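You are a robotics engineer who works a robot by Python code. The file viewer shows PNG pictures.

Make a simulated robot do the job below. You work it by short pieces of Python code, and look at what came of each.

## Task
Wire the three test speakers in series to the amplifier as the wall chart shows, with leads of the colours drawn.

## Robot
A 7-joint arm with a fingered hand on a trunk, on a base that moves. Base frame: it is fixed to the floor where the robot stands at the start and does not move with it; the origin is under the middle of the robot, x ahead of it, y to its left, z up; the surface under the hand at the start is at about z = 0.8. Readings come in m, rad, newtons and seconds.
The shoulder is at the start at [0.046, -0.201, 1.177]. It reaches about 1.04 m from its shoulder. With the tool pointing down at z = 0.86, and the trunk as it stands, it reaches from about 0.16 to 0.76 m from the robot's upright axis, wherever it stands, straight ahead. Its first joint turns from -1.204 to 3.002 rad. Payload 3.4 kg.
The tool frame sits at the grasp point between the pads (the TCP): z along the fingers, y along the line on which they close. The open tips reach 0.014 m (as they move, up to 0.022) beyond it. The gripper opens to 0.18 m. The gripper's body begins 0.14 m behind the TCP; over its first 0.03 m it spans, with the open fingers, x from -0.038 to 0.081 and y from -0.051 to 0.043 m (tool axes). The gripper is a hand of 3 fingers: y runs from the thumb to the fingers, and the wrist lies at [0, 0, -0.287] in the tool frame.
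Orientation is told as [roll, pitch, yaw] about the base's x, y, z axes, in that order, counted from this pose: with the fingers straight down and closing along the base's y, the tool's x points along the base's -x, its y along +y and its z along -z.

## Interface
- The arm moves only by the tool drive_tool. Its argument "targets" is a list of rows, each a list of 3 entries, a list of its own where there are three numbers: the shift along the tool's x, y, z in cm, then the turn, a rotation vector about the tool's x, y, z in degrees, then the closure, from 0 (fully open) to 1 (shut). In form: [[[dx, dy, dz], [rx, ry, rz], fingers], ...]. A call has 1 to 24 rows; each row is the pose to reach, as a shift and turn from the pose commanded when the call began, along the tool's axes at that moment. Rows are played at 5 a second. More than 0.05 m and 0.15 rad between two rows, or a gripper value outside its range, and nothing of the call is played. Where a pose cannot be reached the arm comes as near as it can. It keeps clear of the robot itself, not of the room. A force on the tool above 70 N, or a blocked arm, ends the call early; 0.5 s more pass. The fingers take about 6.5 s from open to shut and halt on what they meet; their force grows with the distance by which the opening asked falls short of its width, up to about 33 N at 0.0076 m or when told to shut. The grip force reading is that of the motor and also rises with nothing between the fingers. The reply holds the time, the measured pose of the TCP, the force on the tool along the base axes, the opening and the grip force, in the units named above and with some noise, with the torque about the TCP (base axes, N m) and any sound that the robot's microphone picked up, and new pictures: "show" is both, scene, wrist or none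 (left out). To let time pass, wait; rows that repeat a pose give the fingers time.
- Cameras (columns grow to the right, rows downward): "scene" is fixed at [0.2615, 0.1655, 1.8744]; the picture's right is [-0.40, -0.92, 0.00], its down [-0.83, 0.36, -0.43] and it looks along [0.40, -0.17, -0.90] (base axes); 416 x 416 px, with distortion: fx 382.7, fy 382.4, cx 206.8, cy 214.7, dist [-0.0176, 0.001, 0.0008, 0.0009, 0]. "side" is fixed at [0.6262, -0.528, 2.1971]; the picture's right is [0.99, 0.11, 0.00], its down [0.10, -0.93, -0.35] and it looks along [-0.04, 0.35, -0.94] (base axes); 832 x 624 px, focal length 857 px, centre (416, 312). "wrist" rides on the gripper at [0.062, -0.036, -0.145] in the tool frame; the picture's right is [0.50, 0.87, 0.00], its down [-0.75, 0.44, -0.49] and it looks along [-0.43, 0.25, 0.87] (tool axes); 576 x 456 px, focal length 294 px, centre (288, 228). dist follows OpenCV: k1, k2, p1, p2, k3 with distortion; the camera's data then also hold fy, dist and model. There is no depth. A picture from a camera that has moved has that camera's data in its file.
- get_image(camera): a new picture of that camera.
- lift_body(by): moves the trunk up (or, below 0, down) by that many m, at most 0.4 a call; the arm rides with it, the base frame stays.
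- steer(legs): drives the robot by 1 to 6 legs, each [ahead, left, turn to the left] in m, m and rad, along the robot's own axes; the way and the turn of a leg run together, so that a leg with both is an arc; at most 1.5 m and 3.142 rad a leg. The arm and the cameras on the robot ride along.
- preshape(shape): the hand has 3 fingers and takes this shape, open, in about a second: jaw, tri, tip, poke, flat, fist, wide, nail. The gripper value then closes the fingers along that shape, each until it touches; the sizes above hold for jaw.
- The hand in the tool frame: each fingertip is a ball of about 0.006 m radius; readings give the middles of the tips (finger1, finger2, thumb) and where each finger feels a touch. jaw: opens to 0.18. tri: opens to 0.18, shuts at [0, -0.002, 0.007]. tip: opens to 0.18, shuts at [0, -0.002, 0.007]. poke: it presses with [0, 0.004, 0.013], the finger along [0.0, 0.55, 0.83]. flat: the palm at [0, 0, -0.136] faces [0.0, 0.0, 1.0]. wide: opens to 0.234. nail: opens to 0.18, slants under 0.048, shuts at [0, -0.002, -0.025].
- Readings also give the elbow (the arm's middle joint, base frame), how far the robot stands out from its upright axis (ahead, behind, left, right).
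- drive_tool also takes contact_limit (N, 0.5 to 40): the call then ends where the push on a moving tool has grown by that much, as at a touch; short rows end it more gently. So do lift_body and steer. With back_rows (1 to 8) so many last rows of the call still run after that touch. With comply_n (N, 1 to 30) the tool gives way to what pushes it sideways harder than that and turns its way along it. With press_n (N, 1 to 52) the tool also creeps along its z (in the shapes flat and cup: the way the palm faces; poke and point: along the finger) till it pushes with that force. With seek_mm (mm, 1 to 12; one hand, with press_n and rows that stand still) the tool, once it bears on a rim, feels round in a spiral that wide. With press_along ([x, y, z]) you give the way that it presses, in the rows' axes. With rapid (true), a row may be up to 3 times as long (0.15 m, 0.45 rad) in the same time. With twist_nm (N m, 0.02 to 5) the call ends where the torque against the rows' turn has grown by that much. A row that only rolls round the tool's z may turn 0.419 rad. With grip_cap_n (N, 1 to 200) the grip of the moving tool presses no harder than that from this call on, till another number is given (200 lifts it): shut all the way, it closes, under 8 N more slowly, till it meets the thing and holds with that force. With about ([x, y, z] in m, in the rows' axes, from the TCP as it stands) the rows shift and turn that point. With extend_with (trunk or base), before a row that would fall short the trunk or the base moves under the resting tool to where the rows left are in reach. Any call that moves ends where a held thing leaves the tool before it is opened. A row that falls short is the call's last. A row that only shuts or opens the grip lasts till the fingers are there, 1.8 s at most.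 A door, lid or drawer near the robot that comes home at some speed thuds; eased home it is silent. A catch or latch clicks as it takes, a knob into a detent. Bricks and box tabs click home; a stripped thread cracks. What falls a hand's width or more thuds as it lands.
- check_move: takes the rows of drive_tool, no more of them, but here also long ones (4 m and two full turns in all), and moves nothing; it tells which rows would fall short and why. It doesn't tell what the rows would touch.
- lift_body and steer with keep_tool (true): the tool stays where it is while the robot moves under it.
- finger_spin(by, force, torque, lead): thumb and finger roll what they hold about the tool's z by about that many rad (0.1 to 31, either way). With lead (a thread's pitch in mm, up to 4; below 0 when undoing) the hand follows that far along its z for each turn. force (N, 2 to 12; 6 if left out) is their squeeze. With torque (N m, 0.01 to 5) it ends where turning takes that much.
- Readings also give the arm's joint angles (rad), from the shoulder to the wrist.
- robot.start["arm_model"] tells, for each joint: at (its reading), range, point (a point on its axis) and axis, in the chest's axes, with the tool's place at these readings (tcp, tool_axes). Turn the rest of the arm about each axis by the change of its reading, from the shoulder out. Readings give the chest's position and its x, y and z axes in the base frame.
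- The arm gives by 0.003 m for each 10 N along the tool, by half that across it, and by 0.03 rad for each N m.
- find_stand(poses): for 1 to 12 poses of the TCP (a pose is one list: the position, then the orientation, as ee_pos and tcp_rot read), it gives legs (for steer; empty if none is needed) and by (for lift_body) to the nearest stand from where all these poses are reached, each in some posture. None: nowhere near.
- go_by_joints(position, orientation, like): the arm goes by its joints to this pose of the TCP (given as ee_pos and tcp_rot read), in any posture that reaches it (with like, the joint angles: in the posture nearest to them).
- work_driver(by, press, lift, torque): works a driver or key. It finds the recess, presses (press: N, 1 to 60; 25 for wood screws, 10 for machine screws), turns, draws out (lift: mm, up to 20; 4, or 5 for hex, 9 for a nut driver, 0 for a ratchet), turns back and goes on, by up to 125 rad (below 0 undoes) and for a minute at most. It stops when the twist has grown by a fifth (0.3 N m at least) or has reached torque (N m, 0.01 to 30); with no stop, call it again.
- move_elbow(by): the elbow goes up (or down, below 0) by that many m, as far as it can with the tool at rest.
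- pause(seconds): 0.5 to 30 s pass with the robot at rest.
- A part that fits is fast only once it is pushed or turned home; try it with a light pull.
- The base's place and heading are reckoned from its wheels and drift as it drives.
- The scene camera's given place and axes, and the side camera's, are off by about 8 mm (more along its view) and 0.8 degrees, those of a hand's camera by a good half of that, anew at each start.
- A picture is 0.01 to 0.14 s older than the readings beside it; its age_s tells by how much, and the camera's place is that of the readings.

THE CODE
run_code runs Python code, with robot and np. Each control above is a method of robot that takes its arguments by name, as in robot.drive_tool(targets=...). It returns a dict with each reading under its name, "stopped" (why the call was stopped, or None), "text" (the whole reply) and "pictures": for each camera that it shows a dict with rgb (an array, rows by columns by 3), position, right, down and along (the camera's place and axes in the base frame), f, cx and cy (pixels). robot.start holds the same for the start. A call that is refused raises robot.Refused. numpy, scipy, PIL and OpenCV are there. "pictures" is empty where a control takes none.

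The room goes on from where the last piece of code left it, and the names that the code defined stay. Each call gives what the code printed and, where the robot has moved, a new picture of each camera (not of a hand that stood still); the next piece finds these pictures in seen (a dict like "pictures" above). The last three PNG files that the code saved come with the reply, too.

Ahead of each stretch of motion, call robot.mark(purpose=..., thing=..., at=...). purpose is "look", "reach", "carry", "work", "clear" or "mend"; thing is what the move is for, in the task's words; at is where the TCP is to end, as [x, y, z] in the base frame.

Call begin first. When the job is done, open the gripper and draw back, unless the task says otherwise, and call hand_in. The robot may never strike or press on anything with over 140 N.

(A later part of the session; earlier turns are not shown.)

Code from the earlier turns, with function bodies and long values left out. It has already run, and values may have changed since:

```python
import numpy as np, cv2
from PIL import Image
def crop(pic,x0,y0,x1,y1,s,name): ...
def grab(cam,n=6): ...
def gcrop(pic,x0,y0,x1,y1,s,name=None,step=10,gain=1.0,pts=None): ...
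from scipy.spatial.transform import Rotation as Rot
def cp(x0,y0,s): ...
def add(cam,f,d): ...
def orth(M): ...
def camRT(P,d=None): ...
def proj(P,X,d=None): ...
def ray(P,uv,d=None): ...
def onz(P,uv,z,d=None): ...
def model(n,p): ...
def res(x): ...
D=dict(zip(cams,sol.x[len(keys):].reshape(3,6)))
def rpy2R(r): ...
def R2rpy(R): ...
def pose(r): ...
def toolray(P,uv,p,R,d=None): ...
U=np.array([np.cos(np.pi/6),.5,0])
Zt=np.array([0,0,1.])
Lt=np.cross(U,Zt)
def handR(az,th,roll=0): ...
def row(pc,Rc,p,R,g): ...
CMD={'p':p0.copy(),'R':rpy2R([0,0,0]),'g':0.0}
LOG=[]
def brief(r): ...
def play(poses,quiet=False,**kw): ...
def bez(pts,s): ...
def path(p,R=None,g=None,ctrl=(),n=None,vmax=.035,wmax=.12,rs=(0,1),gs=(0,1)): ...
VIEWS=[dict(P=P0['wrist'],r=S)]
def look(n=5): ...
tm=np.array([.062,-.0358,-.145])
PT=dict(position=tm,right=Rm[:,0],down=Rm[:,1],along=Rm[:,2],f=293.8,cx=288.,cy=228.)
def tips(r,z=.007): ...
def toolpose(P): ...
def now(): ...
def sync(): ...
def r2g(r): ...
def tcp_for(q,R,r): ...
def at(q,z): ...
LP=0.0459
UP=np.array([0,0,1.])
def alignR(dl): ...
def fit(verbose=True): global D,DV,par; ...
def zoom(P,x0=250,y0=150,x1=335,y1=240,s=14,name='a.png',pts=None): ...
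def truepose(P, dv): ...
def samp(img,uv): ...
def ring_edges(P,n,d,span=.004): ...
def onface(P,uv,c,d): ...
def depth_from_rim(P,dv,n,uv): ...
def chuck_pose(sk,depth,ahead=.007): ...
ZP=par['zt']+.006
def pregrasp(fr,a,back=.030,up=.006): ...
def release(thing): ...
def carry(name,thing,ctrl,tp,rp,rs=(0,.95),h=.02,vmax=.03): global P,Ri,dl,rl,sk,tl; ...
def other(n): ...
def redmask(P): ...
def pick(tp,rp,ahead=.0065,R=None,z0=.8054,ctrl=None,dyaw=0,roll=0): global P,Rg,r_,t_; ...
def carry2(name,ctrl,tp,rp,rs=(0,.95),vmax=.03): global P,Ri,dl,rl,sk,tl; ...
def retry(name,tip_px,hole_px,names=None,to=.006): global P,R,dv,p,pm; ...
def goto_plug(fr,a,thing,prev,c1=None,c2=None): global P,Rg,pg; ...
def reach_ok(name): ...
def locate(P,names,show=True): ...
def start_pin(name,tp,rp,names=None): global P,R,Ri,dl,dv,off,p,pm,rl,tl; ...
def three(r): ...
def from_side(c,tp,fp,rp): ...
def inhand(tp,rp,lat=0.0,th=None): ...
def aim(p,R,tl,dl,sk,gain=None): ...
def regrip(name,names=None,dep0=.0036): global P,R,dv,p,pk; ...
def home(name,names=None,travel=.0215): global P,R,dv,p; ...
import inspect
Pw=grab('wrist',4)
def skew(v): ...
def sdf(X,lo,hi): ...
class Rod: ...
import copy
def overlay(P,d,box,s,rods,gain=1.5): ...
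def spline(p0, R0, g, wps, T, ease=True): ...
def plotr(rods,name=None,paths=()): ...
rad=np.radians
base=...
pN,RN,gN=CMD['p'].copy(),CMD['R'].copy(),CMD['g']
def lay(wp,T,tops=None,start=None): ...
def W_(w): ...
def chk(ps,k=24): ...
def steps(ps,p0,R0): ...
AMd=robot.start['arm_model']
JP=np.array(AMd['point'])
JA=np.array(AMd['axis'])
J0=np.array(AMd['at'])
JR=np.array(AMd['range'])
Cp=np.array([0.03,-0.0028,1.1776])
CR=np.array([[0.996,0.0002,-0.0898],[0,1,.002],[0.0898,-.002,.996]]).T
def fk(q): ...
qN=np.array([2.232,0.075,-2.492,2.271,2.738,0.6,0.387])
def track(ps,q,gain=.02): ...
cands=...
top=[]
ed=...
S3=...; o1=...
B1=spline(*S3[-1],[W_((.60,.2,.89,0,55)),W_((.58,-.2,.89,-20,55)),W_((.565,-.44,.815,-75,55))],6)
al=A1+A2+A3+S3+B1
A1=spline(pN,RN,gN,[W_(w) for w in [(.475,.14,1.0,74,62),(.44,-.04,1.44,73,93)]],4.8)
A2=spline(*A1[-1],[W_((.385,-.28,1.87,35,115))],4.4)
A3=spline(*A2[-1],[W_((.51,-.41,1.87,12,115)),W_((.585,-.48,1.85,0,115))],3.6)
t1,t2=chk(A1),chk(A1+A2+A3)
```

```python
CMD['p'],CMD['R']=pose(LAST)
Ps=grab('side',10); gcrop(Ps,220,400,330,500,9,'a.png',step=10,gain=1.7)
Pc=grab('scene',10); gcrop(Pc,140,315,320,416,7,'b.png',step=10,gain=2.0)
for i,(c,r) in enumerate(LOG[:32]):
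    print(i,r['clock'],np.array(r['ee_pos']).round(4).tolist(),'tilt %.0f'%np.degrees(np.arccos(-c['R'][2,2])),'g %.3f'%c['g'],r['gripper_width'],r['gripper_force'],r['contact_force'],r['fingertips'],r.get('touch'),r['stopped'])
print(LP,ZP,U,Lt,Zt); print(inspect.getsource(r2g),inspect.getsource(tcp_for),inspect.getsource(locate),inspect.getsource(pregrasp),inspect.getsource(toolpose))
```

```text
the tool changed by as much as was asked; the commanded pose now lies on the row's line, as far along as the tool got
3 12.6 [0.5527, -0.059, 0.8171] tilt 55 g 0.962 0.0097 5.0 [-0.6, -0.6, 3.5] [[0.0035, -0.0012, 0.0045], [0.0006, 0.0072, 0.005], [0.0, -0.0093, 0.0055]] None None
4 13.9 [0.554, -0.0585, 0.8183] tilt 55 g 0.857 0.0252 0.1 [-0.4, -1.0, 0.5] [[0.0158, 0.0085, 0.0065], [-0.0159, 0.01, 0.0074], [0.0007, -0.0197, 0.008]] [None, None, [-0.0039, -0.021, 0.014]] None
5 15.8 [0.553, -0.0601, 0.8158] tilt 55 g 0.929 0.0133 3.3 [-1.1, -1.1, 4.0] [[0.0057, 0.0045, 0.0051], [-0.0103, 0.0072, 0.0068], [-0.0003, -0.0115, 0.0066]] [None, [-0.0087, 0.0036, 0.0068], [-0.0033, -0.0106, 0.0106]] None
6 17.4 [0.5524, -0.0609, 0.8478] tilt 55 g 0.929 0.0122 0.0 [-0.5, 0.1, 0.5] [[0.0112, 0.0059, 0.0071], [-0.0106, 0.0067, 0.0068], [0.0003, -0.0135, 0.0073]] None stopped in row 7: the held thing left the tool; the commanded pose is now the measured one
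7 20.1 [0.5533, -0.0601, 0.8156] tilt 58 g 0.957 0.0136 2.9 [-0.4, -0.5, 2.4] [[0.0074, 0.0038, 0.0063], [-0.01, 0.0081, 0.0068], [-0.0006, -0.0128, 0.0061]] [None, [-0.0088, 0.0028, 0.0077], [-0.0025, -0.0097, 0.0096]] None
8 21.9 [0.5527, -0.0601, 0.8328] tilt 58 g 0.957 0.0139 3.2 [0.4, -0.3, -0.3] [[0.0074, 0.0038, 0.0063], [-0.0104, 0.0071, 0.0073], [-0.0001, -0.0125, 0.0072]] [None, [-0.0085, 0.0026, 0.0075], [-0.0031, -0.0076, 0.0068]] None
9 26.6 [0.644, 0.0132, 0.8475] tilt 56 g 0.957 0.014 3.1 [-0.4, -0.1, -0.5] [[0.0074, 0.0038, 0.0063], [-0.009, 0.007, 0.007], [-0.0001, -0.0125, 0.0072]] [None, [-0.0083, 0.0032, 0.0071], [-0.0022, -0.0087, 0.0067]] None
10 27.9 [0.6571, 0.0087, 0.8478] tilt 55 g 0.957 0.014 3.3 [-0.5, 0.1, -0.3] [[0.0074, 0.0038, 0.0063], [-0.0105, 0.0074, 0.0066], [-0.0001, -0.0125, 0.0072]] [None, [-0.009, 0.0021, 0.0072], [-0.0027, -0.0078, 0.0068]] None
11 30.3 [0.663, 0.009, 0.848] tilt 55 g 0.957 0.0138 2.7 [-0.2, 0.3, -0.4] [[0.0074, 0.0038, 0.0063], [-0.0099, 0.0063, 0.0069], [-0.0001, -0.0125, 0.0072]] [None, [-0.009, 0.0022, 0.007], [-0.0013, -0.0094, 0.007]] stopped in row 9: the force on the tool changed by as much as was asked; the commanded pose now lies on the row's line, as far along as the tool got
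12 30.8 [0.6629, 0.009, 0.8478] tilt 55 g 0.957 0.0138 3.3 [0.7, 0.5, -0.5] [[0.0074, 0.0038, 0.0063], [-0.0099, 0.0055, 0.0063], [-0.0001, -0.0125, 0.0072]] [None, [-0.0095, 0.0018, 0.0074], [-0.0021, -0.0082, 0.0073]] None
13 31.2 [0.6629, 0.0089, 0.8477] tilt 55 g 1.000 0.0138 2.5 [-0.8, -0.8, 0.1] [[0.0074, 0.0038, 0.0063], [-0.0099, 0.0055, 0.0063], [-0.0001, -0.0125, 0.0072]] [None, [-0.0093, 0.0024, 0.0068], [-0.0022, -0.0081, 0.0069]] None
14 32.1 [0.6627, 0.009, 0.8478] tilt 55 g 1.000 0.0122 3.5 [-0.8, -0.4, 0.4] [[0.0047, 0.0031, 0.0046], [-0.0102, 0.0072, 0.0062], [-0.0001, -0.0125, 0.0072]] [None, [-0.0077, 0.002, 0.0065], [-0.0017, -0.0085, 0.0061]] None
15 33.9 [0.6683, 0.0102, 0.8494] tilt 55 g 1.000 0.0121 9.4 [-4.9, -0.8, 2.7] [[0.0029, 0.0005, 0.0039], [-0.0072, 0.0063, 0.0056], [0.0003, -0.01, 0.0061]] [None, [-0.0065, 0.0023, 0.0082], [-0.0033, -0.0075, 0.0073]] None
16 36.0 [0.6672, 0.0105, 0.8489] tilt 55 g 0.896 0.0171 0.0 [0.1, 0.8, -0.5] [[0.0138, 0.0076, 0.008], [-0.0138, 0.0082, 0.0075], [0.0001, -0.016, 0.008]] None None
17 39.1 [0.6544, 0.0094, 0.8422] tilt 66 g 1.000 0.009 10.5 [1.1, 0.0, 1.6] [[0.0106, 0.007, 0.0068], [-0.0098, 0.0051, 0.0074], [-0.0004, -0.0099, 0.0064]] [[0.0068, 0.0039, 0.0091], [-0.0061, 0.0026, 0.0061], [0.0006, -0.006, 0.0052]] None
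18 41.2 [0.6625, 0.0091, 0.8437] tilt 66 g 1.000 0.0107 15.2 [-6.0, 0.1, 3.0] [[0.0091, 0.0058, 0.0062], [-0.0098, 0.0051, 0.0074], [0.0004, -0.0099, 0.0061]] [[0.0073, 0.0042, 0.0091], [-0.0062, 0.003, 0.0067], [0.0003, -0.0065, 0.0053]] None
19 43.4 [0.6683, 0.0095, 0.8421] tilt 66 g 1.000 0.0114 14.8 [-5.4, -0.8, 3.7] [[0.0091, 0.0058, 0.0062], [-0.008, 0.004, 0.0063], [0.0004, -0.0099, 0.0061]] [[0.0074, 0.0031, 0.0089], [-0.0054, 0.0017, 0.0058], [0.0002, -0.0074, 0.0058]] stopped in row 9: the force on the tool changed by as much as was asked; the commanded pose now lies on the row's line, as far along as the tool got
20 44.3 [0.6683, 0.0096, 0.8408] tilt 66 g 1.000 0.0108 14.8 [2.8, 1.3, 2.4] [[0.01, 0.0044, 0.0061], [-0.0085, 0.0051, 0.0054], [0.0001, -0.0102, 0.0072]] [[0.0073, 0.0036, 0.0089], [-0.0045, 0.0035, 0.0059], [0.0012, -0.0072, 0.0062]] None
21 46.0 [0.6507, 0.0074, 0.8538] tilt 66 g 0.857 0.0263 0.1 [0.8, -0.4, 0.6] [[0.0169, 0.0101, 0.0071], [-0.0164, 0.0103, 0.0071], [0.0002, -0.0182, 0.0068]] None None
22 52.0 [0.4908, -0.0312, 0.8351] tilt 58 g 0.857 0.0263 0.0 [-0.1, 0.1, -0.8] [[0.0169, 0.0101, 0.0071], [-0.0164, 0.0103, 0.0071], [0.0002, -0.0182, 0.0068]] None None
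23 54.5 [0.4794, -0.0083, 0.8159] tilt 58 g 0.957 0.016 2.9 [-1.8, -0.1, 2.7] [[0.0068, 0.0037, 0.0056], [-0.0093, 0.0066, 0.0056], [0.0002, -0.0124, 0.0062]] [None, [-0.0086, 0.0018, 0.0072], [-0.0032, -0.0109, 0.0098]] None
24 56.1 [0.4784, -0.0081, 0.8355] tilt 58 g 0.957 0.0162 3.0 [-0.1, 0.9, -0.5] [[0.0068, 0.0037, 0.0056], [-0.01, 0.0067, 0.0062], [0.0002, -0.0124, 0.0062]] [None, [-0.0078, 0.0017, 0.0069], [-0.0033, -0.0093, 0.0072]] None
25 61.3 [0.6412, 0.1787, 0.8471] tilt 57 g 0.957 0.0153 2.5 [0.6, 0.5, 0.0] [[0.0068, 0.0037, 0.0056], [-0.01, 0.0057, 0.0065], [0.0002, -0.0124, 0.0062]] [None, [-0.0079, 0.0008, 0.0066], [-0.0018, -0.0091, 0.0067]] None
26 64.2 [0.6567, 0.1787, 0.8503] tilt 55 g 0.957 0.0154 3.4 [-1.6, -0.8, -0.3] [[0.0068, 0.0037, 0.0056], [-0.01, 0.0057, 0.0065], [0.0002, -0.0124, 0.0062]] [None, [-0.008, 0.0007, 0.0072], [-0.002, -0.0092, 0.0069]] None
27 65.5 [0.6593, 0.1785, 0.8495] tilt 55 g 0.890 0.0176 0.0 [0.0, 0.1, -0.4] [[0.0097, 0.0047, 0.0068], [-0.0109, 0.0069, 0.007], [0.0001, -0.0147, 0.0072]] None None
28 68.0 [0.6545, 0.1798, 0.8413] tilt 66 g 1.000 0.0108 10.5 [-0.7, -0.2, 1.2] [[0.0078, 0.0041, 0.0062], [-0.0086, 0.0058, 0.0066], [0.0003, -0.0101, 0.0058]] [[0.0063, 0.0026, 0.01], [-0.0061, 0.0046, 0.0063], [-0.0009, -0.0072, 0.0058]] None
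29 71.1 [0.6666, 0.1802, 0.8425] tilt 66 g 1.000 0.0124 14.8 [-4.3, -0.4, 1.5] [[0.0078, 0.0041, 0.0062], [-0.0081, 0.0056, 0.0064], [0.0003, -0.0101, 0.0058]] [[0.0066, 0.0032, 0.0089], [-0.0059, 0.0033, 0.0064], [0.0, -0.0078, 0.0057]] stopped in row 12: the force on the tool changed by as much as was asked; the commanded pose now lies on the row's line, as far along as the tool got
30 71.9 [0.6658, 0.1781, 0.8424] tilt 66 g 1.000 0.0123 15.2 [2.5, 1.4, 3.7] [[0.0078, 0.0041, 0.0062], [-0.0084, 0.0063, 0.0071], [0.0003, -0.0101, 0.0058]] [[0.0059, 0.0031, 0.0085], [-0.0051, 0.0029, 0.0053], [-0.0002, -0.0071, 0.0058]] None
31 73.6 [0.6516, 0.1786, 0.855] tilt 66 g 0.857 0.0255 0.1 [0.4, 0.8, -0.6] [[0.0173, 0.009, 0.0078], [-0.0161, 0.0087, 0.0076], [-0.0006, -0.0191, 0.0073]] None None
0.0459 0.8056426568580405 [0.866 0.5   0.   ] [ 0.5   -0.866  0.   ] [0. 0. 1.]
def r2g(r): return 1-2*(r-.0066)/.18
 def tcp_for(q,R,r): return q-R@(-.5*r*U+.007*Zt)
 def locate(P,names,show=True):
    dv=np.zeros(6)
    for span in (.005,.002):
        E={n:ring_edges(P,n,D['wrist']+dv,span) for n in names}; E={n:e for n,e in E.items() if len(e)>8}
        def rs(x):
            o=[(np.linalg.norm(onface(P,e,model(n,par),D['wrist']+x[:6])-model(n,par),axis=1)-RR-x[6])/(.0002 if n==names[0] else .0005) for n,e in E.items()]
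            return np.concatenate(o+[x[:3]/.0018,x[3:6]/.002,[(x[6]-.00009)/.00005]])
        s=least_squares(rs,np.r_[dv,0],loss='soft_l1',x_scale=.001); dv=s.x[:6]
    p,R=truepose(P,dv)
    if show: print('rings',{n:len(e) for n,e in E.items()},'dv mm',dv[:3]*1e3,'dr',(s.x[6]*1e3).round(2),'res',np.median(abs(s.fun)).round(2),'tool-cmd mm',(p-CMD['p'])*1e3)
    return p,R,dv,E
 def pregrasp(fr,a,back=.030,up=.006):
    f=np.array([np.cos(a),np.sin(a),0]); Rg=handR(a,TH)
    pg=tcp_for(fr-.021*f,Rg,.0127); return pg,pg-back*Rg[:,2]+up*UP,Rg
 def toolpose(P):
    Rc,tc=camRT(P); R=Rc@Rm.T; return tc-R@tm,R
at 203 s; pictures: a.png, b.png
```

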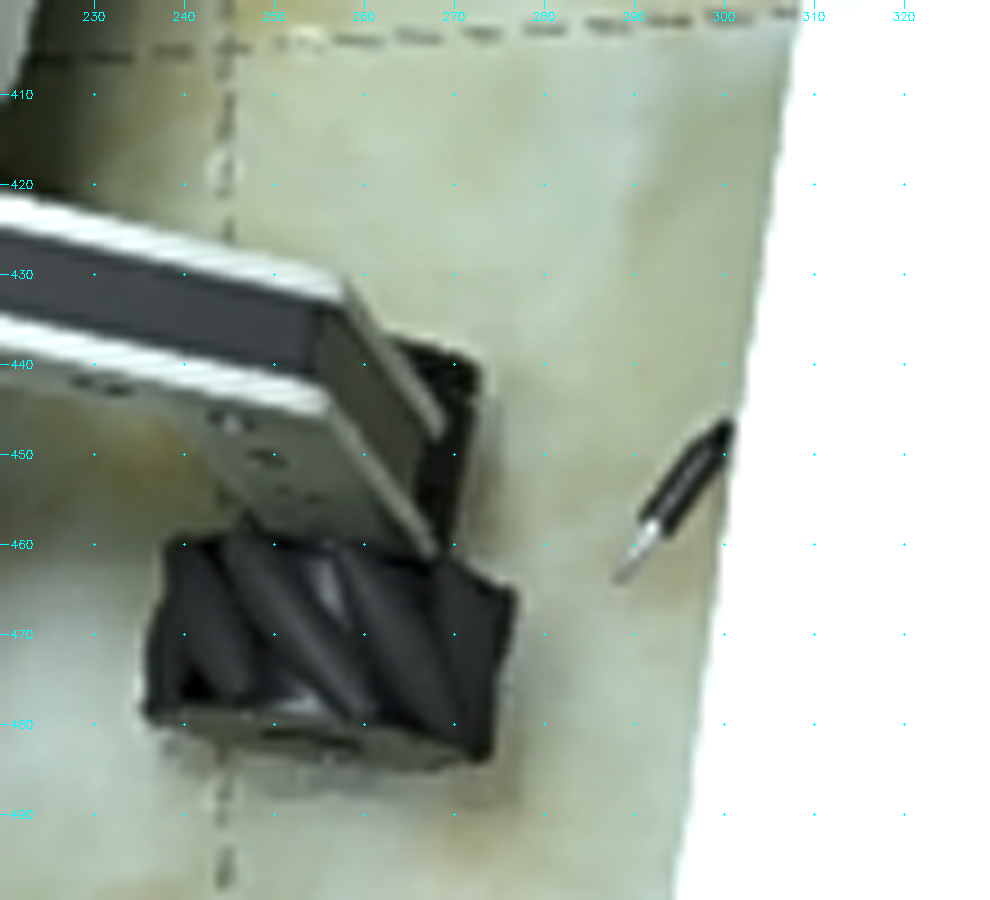

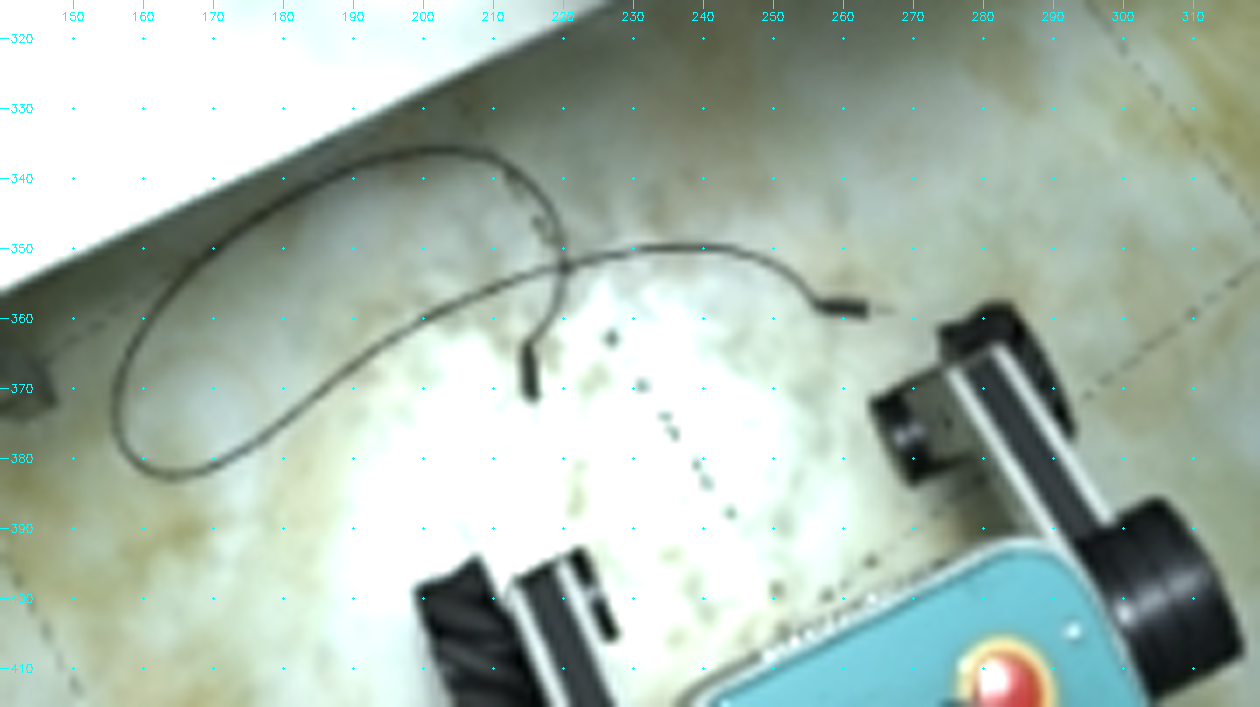

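```python
gcrop(Pc,200,345,235,385,24,'a.png',step=5,gain=1.3)
c=cp(140,315,7)
k1=[onz(Pc,c(*u),.006,D['scene']) for u in [(527,343),(532,400)]]; k2=[onz(Pc,c(*u),.006,D['scene']) for u in [(815,305),(867,309)]]
print(k1,np.degrees(np.arctan2(*(k1[1]-k1[0])[1::-1])),k2,np.degrees(np.arctan2(*(k2[1]-k2[0])[1::-1])))
print('K2 tip',onz(Ps,np.array([288.,464]),.006,D['side']),'wall',onz(Ps,np.array([200.,205]),0,D['side']))
def gripR(az,th):
    f=np.array([np.cos(az),np.sin(az),0]); z=f*np.sin(th)-UP*np.cos(th); x=f*np.cos(th)+UP*np.sin(th); return np.array([x,np.cross(z,x),z]).T
R_0=rpy2R([0,0,0]); 
def R2rpy(R): return Rot.from_matrix(R@R_0.T).as_euler('xyz').tolist()
Rf=gripR(rad(160),0); print(np.abs(rpy2R(R2rpy(Rf))-Rf).max())
for z in (.012,-.01,-.03):
    r=robot.find_stand(poses=[[.335,.085,z]+R2rpy(Rf)]); print(z,r['text'])
print(robot.start['text'])
```

```text
[array([0.352, 0.08 , 0.006]), array([0.319, 0.092, 0.006])] 160.8081465996853 [array([ 0.297, -0.103,  0.006]), array([ 0.28 , -0.133,  0.006])] -118.18321777005636
K2 tip [ 0.275 -0.149  0.006] wall [-0.096  0.558  0.   ]
1.1102230246251565e-16
0.012 legs: None
by: None
-0.01 legs: None
by: None
-0.03 legs: None
by: None
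clock: 0.0
ee_pos: [0.5305, -0.1067, 1.118]
tcp_rot: [0.002, 0.001, 0.0]
contact_force: [-0.4, -0.4, -0.5]
torque: [-0.04, -0.01, -0.03]
gripper_width: 0.1797
gripper_force: 0.1
shape: jaw
fingertips: [[0.0829, 0.0479, 0.0071], [-0.0829, 0.0481, 0.0065], [0.0006, -0.0961, 0.0073]]
joint angles: [1.829, 0.602, -1.148, 1.885, 1.89, -2.011, -0.187]
elbow: [0.3733, -0.3931, 1.2487]
trunk travel left (down, up): [-0.285, 0.257]
robot x, y, heading: [0.0008, -0.0007, -0.001]
stands out: [0.623, 0.255, 0.235, 0.478]
chest position: [0.0305, -0.0023, 1.1785]
chest axes: [[0.996, 0.0003, -0.0893], [0.0, 1.0, 0.0036], [0.0893, -0.0036, 0.996]]
at 203 s; pictures: scene, wrist, side, a.png
```

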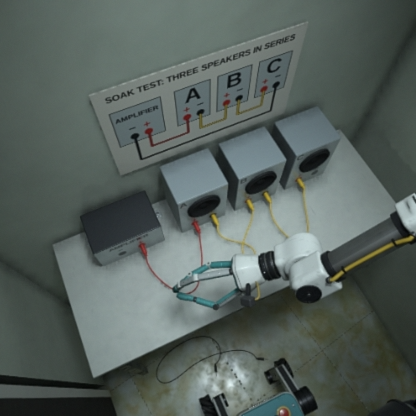

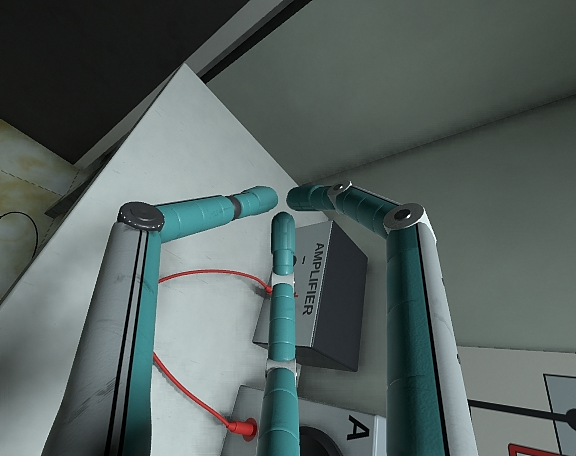

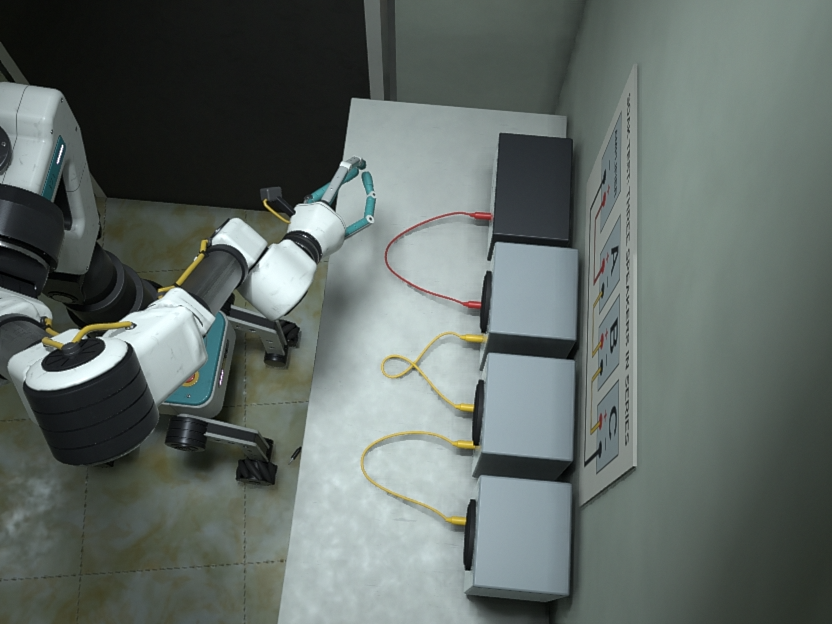

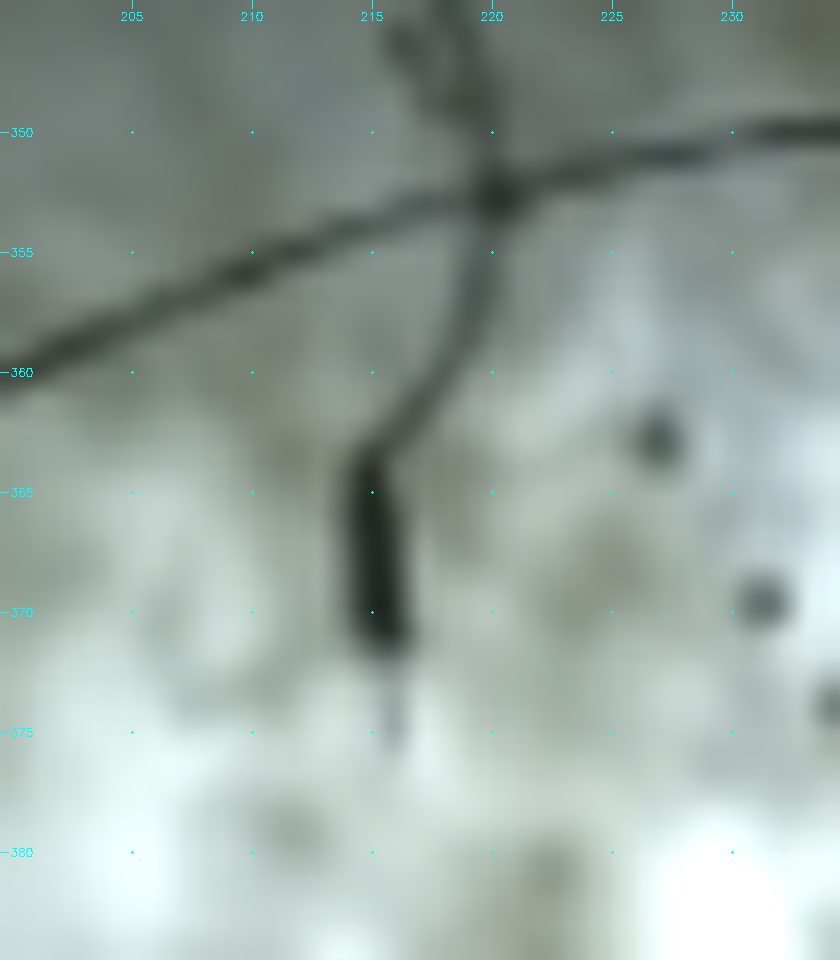

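```python
import types
def gl(f,seen_):
    def names(co):
        s=set(co.co_names)
        for k in co.co_consts:
            if isinstance(k,types.CodeType): s|=names(k)
        return s
    for n in names(f.__code__):
        if n in globals() and n not in seen_:
            seen_.add(n); v=globals()[n]
            if isinstance(v,types.FunctionType) and v.__globals__ is globals(): gl(v,seen_)
    return seen_
S_=set()
for f in (carry,carry2,start_pin,regrip,home,release,goto_plug,pick,reach_ok,retry,from_side,brief): gl(f,S_)
print(sorted(n for n in S_ if not isinstance(globals()[n],(types.FunctionType,types.ModuleType))))
print(sorted(n for n in S_ if isinstance(globals()[n],types.FunctionType)))
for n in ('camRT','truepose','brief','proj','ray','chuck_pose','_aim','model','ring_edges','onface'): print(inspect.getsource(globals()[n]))
print({k:v for k,v in PT.items() if k!='rgb'},tm)
import linecache
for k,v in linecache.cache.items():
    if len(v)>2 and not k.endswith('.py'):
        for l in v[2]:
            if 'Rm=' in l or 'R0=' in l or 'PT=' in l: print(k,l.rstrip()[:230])
```

```text
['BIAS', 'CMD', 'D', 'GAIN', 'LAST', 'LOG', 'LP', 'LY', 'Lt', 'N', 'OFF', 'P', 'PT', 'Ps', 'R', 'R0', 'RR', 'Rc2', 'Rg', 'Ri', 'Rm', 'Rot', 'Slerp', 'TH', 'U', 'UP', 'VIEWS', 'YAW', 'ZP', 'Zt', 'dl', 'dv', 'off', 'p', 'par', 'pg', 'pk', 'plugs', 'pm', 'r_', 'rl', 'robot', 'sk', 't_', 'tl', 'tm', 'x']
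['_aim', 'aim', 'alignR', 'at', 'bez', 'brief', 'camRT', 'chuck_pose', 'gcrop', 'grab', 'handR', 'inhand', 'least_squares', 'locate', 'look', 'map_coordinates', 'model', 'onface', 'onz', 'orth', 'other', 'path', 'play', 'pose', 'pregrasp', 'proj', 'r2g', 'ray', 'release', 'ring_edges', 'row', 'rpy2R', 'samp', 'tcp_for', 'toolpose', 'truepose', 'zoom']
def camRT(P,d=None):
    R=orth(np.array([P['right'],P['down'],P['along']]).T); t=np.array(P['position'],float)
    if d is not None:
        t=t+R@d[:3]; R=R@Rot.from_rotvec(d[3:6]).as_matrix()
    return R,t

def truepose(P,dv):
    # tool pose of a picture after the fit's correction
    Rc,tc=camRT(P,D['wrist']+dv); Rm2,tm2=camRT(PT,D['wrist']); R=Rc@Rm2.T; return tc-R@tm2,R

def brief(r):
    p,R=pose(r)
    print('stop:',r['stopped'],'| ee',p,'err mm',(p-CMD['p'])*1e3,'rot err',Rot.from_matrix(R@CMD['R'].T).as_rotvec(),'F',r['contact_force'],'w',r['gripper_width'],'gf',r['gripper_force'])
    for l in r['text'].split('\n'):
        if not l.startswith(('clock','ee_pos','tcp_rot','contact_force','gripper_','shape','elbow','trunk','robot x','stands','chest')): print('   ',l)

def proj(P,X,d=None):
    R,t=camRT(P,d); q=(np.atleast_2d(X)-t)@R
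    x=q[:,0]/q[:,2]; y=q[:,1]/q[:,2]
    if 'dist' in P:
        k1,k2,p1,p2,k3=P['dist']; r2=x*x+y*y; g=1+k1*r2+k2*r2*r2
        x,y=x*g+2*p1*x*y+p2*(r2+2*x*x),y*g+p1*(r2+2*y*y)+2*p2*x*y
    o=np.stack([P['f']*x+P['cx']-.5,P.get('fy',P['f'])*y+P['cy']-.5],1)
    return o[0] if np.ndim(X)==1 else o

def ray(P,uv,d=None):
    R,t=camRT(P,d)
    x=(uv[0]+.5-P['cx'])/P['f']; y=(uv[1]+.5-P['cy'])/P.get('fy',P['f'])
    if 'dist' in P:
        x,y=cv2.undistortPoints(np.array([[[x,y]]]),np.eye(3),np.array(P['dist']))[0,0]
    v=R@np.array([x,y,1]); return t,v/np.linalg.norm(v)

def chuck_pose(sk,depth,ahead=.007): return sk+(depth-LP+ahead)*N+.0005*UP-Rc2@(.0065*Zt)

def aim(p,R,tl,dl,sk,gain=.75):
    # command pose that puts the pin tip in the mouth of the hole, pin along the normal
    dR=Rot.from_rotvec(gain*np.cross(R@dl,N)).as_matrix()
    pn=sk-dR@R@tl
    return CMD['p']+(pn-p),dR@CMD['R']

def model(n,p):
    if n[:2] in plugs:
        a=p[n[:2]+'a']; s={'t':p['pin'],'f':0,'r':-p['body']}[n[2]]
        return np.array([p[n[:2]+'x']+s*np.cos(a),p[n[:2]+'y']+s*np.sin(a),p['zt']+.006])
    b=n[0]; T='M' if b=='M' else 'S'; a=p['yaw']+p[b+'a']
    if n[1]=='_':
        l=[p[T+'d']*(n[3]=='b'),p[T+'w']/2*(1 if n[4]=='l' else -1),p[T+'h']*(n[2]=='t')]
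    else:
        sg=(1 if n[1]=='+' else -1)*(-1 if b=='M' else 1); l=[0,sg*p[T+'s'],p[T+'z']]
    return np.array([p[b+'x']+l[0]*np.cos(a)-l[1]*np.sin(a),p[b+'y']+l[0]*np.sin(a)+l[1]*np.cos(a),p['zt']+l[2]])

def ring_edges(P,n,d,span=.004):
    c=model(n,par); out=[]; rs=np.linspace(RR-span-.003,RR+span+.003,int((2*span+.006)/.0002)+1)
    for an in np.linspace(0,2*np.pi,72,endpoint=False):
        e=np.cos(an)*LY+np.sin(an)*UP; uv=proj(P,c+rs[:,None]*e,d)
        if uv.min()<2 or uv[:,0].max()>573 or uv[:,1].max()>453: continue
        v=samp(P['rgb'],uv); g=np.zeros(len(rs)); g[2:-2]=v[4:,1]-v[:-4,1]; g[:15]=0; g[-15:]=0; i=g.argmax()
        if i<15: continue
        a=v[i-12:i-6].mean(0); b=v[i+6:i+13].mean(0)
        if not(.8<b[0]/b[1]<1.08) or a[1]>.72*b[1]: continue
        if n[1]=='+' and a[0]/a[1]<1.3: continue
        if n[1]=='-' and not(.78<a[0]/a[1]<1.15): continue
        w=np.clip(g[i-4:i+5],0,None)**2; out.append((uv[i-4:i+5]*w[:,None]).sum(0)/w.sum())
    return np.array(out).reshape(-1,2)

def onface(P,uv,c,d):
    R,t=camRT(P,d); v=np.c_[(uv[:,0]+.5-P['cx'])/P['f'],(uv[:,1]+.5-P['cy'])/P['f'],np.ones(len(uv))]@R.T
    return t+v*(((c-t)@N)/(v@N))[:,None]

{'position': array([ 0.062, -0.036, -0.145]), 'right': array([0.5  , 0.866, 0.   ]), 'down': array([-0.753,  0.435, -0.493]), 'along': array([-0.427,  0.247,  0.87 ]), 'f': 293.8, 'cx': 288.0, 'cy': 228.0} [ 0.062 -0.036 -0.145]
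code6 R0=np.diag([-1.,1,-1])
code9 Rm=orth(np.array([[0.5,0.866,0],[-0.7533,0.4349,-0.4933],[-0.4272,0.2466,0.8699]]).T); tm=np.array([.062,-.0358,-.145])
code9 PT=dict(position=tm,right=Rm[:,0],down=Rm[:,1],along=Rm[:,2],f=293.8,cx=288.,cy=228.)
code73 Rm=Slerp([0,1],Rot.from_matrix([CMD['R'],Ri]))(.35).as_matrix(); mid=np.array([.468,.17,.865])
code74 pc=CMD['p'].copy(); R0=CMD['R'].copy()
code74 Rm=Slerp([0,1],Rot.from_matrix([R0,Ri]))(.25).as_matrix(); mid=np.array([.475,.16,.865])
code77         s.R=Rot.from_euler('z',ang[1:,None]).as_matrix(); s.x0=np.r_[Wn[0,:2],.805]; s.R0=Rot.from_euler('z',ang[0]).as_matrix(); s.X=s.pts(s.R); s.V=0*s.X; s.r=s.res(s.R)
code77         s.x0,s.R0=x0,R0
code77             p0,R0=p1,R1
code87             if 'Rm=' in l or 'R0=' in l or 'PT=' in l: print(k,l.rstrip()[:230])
at 203 s; pictures: none, as the robot has not moved
```

```python
R0=np.diag([-1.,1,-1]); Rm=orth(np.array([[0.5,0.866,0],[-0.7533,0.4349,-0.4933],[-0.4272,0.2466,0.8699]]).T)
CMD['p'],CMD['R']=pose(LAST); print(CMD, toolpose(VIEWS[-1]['P']))
R_0=R0.copy(); print(R2rpy(Rf))
for z in (.1,.04,.012,-.01,-.03):
    r=robot.find_stand(poses=[[.335,.085,z]+R2rpy(Rf)]); print(z,r['text'])
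for q in [(.385,-.06,.297),(.385,-.15,.297),(.36,-.1,.297),(.40,-.2,.297),(.335,.085,.297)]:
    t=robot.check_move(targets=[row(CMD['p'],CMD['R'],np.array([.36,-.05,.85]),gripR(rad(110),rad(15)),.9),row(CMD['p'],CMD['R'],np.array([.34,-.1,.6]),gripR(rad(150),0),.9),row(CMD['p'],CMD['R'],np.array(q),Rf,.9)])['text']; print(q,t.split('\n')[0])
```

```text
{'p': array([0.474, 0.133, 1.028]), 'R': array([[-0.375,  0.894,  0.246],
       [ 0.505, -0.025,  0.863],
       [ 0.777,  0.448, -0.442]]), 'g': np.float64(0.9566666666666667)} (array([0.474, 0.134, 1.027]), array([[-0.374,  0.894,  0.245],
       [ 0.503, -0.026,  0.864],
       [ 0.779,  0.446, -0.44 ]]))
[0.0, 0.0, -0.34906585039886606]
0.1 legs: [[0.075, 0.15, 0.0]]
by: -0.2
0.04 legs: [[0.075, 0.225, 0.0]]
by: -0.2
0.012 legs: [[0.075, 0.225, 0.0]]
by: -0.2
-0.01 legs: [[0.075, 0.225, 0.0]]
by: -0.2
-0.03 legs: None
by: None
(0.385, -0.06, 0.297) would fall short: row 1, 2, 3 (row 1: joint 3, 5 at its end (1 is at the shoulder); short by 0.099 m and 0.314 rad; another posture of the arm reaches the last pose; with extend_with the robot looks for a place from which the rows are in reach)
(0.385, -0.15, 0.297) would fall short: row 1, 2, 3 (row 1: joint 3, 5 at its end (1 is at the shoulder); short by 0.099 m and 0.314 rad; another posture of the arm reaches the last pose; with extend_with the robot looks for a place from which the rows are in reach)
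(0.36, -0.1, 0.297) would fall short: row 1, 2, 3 (row 1: joint 3, 5 at its end (1 is at the shoulder); short by 0.099 m and 0.314 rad; another posture of the arm reaches the last pose; with extend_with the robot looks for a place from which the rows are in reach)
(0.4, -0.2, 0.297) would fall short: row 1, 2, 3 (row 1: joint 3, 5 at its end (1 is at the shoulder); short by 0.099 m and 0.314 rad; another posture of the arm reaches the last pose; with extend_with the robot looks for a place from which the rows are in reach)
(0.335, 0.085, 0.297) would fall short: row 1, 2, 3 (row 1: joint 3, 5 at its end (1 is at the shoulder); short by 0.099 m and 0.314 rad; another posture of the arm reaches the last pose; with extend_with the robot looks for a place from which the rows are in reach)
at 203 s; pictures: scene, wrist, side
```

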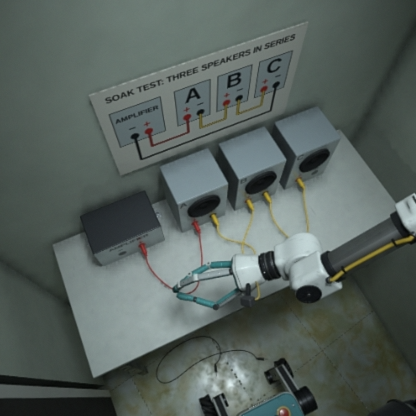

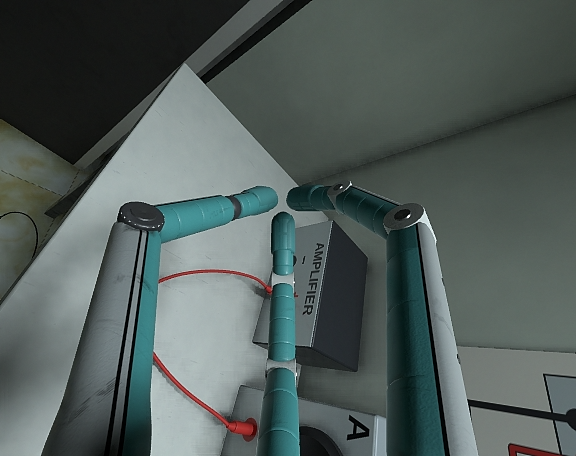

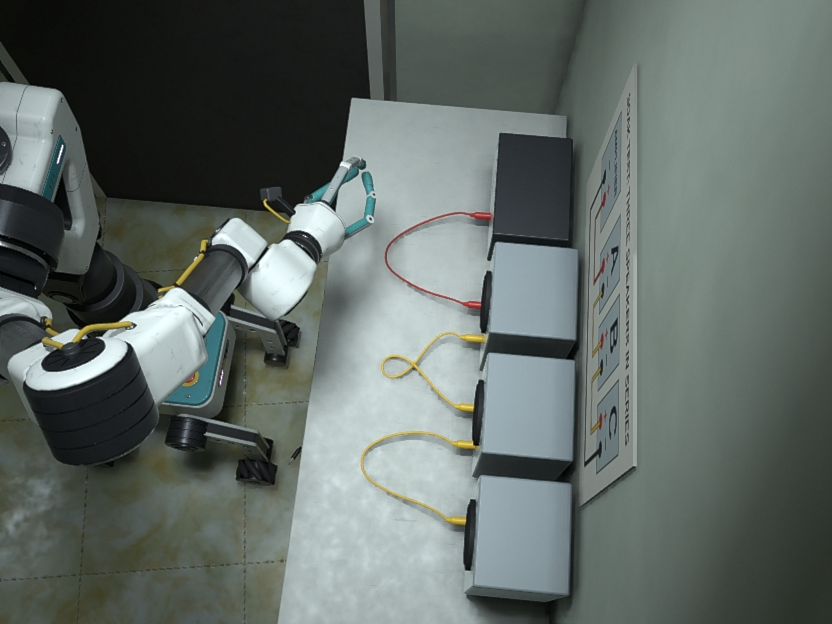

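```python
def G_(w,o=np.zeros(3)): return (np.array(w[:3],float)+o,gripR(rad(w[3]),rad(w[4])))
def setchest(r):
    global Cp,CR,qN
    Cp=np.array(r['chest position']); CR=orth(np.array(r['chest axes']).T); qN=np.array(r['joint angles'])
setchest(LAST)
for k,wp in {'a':[(.42,-.02,.97,110,35),(.36,-.16,.80,145,8),(.35,-.14,.56,160,0),(.385,-.075,.40,160,0)],
          'b':[(.42,.0,.96,115,38),(.36,-.10,.78,155,10),(.35,-.10,.56,160,0),(.385,-.075,.40,160,0)],
          'c':[(.41,-.06,.98,110,35),(.35,-.22,.82,150,8),(.35,-.20,.58,160,0),(.385,-.075,.40,160,0)]}.items():
    F1=spline(CMD['p'],CMD['R'],.85,[G_(w) for w in wp],4.8); F2=spline(*F1[-1],[G_((.385,-.075,.29,160,0))],1.2)
    print(k,chk(F1+F2).split('\n')[0],steps(F1,CMD['p'],CMD['R'])); print(track(F1+F2,qN,.005)[2::3])
```

```text
a every row is in reach (np.float64(0.061), np.float64(0.183))
[[ 2.476  0.565 -2.364  2.387  2.547  0.107  0.498  0.     0.292 -0.387  1.407]
 [ 2.416  0.764 -2.252  2.31   2.419 -0.472  0.604  0.     0.274 -0.448  1.365]
 [ 2.304  0.87  -2.209  2.312  2.206 -0.924  0.522  0.     0.271 -0.478  1.323]
 [ 2.02   0.925 -2.323  2.501  1.455 -1.055  0.52   0.     0.287 -0.494  1.245]
 [ 1.466  0.828 -2.276  2.303  0.873 -1.06   0.549  0.     0.315 -0.467  1.103]
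 [ 1.121  0.666 -2.173  1.956  0.681 -0.998  0.488  0.     0.31  -0.417  0.998]
 [ 0.961  0.512 -2.074  1.663  0.702 -0.938  0.4    0.     0.304 -0.364  0.941]
 [ 0.889  0.459 -2.003  1.548  0.71  -0.933  0.334  0.     0.294 -0.345  0.918]
 [ 0.783  0.378 -1.958  1.325  0.708 -0.846  0.247  0.     0.273 -0.315  0.886]
 [ 0.683  0.261 -1.917  1.042  0.748 -0.735  0.124  0.     0.25  -0.271  0.856]]
b every row is in reach (np.float64(0.055), np.float64(0.2))
[[ 2.451  0.577 -2.349  2.379  2.524  0.092  0.497  0.     0.297 -0.391  1.4  ]
 [ 2.299  0.784 -2.156  2.27   2.399 -0.529  0.558  0.     0.29  -0.453  1.337]
 [ 2.159  0.796 -2.102  2.244  2.219 -0.936  0.433  0.     0.307 -0.456  1.301]
 [ 1.953  0.707 -2.284  2.423  1.492 -0.98   0.473  0.     0.347 -0.432  1.247]
 [ 1.476  0.67  -2.286  2.259  0.908 -1.047  0.61   0.     0.353 -0.42   1.099]
 [ 1.14   0.591 -2.195  1.939  0.7   -1.006  0.543  0.     0.327 -0.393  0.995]
 [ 0.978  0.49  -2.098  1.658  0.711 -0.932  0.423  0.     0.31  -0.357  0.943]
 [ 0.903  0.455 -2.025  1.549  0.715 -0.923  0.347  0.     0.297 -0.343  0.921]
 [ 0.792  0.375 -1.975  1.326  0.713 -0.838  0.257  0.     0.275 -0.314  0.888]
 [ 0.689  0.26  -1.931  1.042  0.753 -0.73   0.132  0.     0.252 -0.27   0.857]]
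c would fall short: row 10 (row 10: joint 3, 4 at its end (1 is at the shoulder); short by 0.017 m and 0.07 rad; another posture of the arm reaches the last pose; with extend_with the robot looks for a place from which the rows are in reach) (np.float64(0.07), np.float64(0.216))
[[ 2.485  0.582 -2.367  2.397  2.549  0.107  0.49   0.     0.288 -0.393  1.407]
 [ 2.458  0.834 -2.275  2.344  2.422 -0.477  0.581  0.     0.253 -0.469  1.361]
 [ 2.349  1.006 -2.192  2.315  2.255 -1.045  0.458  0.     0.233 -0.511  1.308]
 [ 2.051  1.154 -2.285  2.513  1.505 -1.206  0.256  0.012  0.218 -0.542  1.225]
 [ 1.438  0.996 -2.258  2.313  0.845 -1.057  0.363  0.     0.266 -0.51   1.107]
 [ 1.088  0.757 -2.137  1.952  0.669 -0.972  0.401  0.     0.288 -0.445  1.001]
 [ 0.935  0.539 -2.037  1.661  0.694 -0.944  0.363  0.     0.295 -0.373  0.938]
 [ 0.868  0.464 -1.972  1.547  0.702 -0.948  0.314  0.     0.288 -0.346  0.914]
 [ 0.768  0.381 -1.933  1.323  0.7   -0.857  0.231  0.     0.269 -0.315  0.883]
 [ 0.673  0.263 -1.896  1.04   0.739 -0.743  0.112  0.     0.247 -0.271  0.855]]
at 203 s; pictures: scene, wrist, side
```

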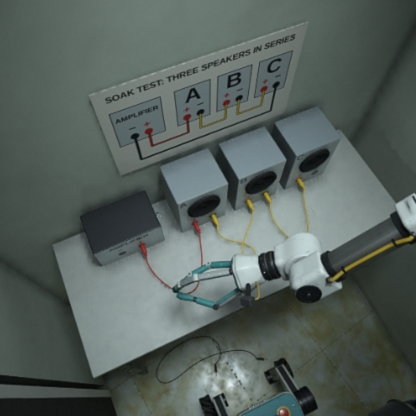

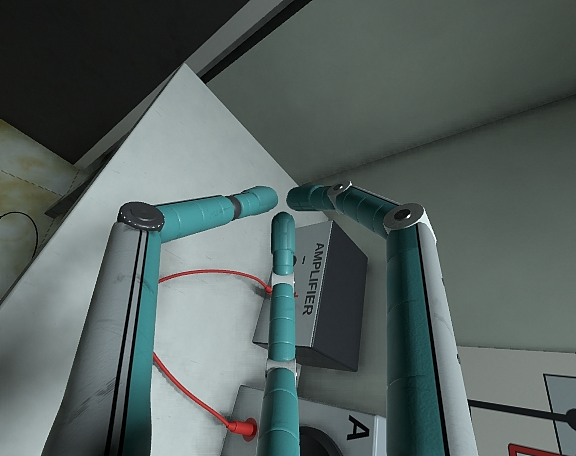

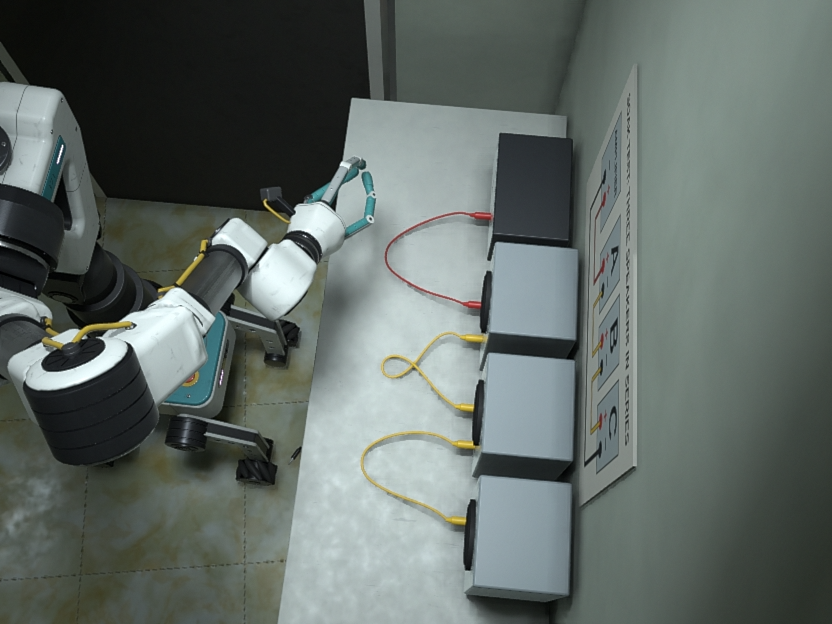

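```python
def sync(r):
    global LAST
    LAST=r; CMD['p'],CMD['R']=pose(r); LOG.append((dict(CMD),r)); setchest(r); print(r['text'])
robot.mark(purpose='mend',thing='black lead: pick its plug up from the floor',at=[.333,.087,.013])
r=robot.steer(legs=[[-.07,.18,0]]); sync(r)
```

```text
clock: 205.5
ee_pos: [0.4051, 0.3115, 1.0289]
tcp_rot: [0.795, 0.892, -0.929]
contact_force: [0.0, 0.3, -0.3]
torque: [-0.01, 0.0, 0.02]
gripper_width: 0.0066
gripper_force: 0.0
shape: jaw
fingertips: [[0.0092, 0.0053, 0.0071], [-0.009, 0.0049, 0.0072], [0.0001, -0.0104, 0.0087]]
joint angles: [2.471, 0.45, -2.386, 2.407, 2.555, 0.342, 0.508]
elbow: [0.2389, -0.1692, 1.42]
trunk travel left (down, up): [-0.284, 0.258]
robot x, y, heading: [-0.0691, 0.1789, -0.001]
stands out: [0.513, 0.285, 0.271, 0.434]
chest position: [-0.0399, 0.1754, 1.178]
chest axes: [[0.996, 0.0009, -0.0894], [-0.0007, 1.0, 0.0028], [0.0894, -0.0028, 0.996]]
at 205 s; pictures: scene, wrist, side
```

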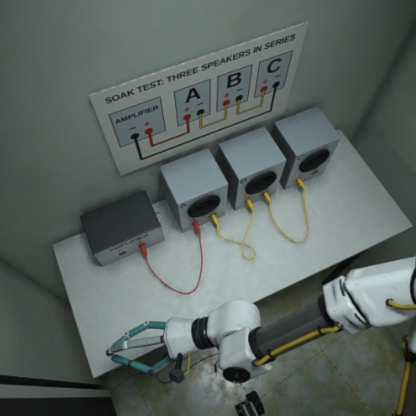

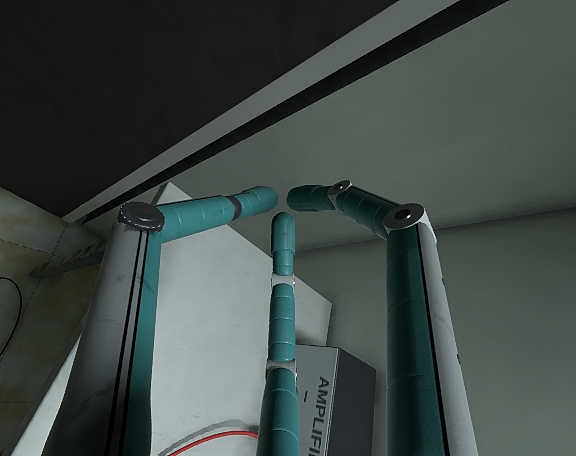

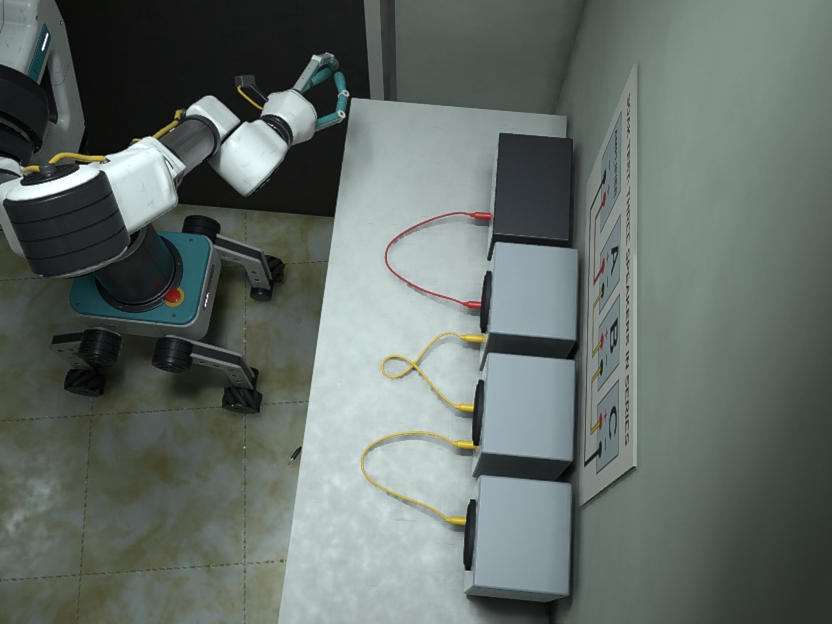

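```python
GO=r2g(.024)
F1=spline(CMD['p'],CMD['R'],GO,[G_(w) for w in [(.35,.18,.96,112,40),(.295,.085,.78,152,11),(.29,.08,.56,160,0),(.333,.087,.36,160,0)]],6.4)
F1=[(a,b,CMD['g']+(GO-CMD['g'])*min(1,(i+1)/6)) for i,(a,b,_) in enumerate(F1)]
t1=chk(F1); st=steps(F1,CMD['p'],CMD['R']); print(t1,st)
if t1.startswith('every') and st[0]<.05 and st[1]<.15:
    r=play(F1[:22]); print(r['elbow'])
    if not r['stopped'] and r['elbow'][0]<.33: r=play(F1[22:]); print(r['elbow'],r['stands out'])
    setchest(r)
```

```text
every row is in reach
fingertips at the last pose, as now bent (base frame): [[0.327, 0.095, 0.352], [0.344, 0.089, 0.352], [0.33, 0.078, 0.351]] (np.float64(0.037), np.float64(0.14))
stop: None | ee [0.288 0.082 0.543] err mm [-2.723  2.357 -2.666] rot err [-0.002  0.003 -0.004] F [0.1, -0.2, 0.5] w 0.0336 gf 0.0
    torque: [-0.02, 0.0, -0.02]
    fingertips: [[0.0209, 0.0118, 0.007], [-0.0203, 0.0125, 0.0069], [-0.0004, -0.0236, 0.0081]]
    joint angles: [1.21, 0.632, -2.178, 2.068, 0.742, -1.087, 0.557]
    joints allow a turn about the tool's z of: [3.84, -3.84]
[0.2631, -0.2323, 1.0178]
stop: None | ee [0.334 0.087 0.36 ] err mm [ 0.8  0.1 -0.3] rot err [-0.001  0.005 -0.004] F [-0.1, -0.9, 1.0] w 0.0336 gf 0.0
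    torque: [-0.02, 0.01, 0.0]
    fingertips: [[0.0209, 0.0118, 0.007], [-0.0203, 0.0125, 0.0069], [-0.0004, -0.0236, 0.0081]]
    joint angles: [0.923, 0.384, -2.126, 1.377, 0.791, -0.782, 0.328]
    joints allow a turn about the tool's z of: [3.84, -3.665]
[0.2402, -0.1421, 0.9195] [0.475, 0.285, 0.271, 0.409]
at 213 s; pictures: scene, wrist, side
```

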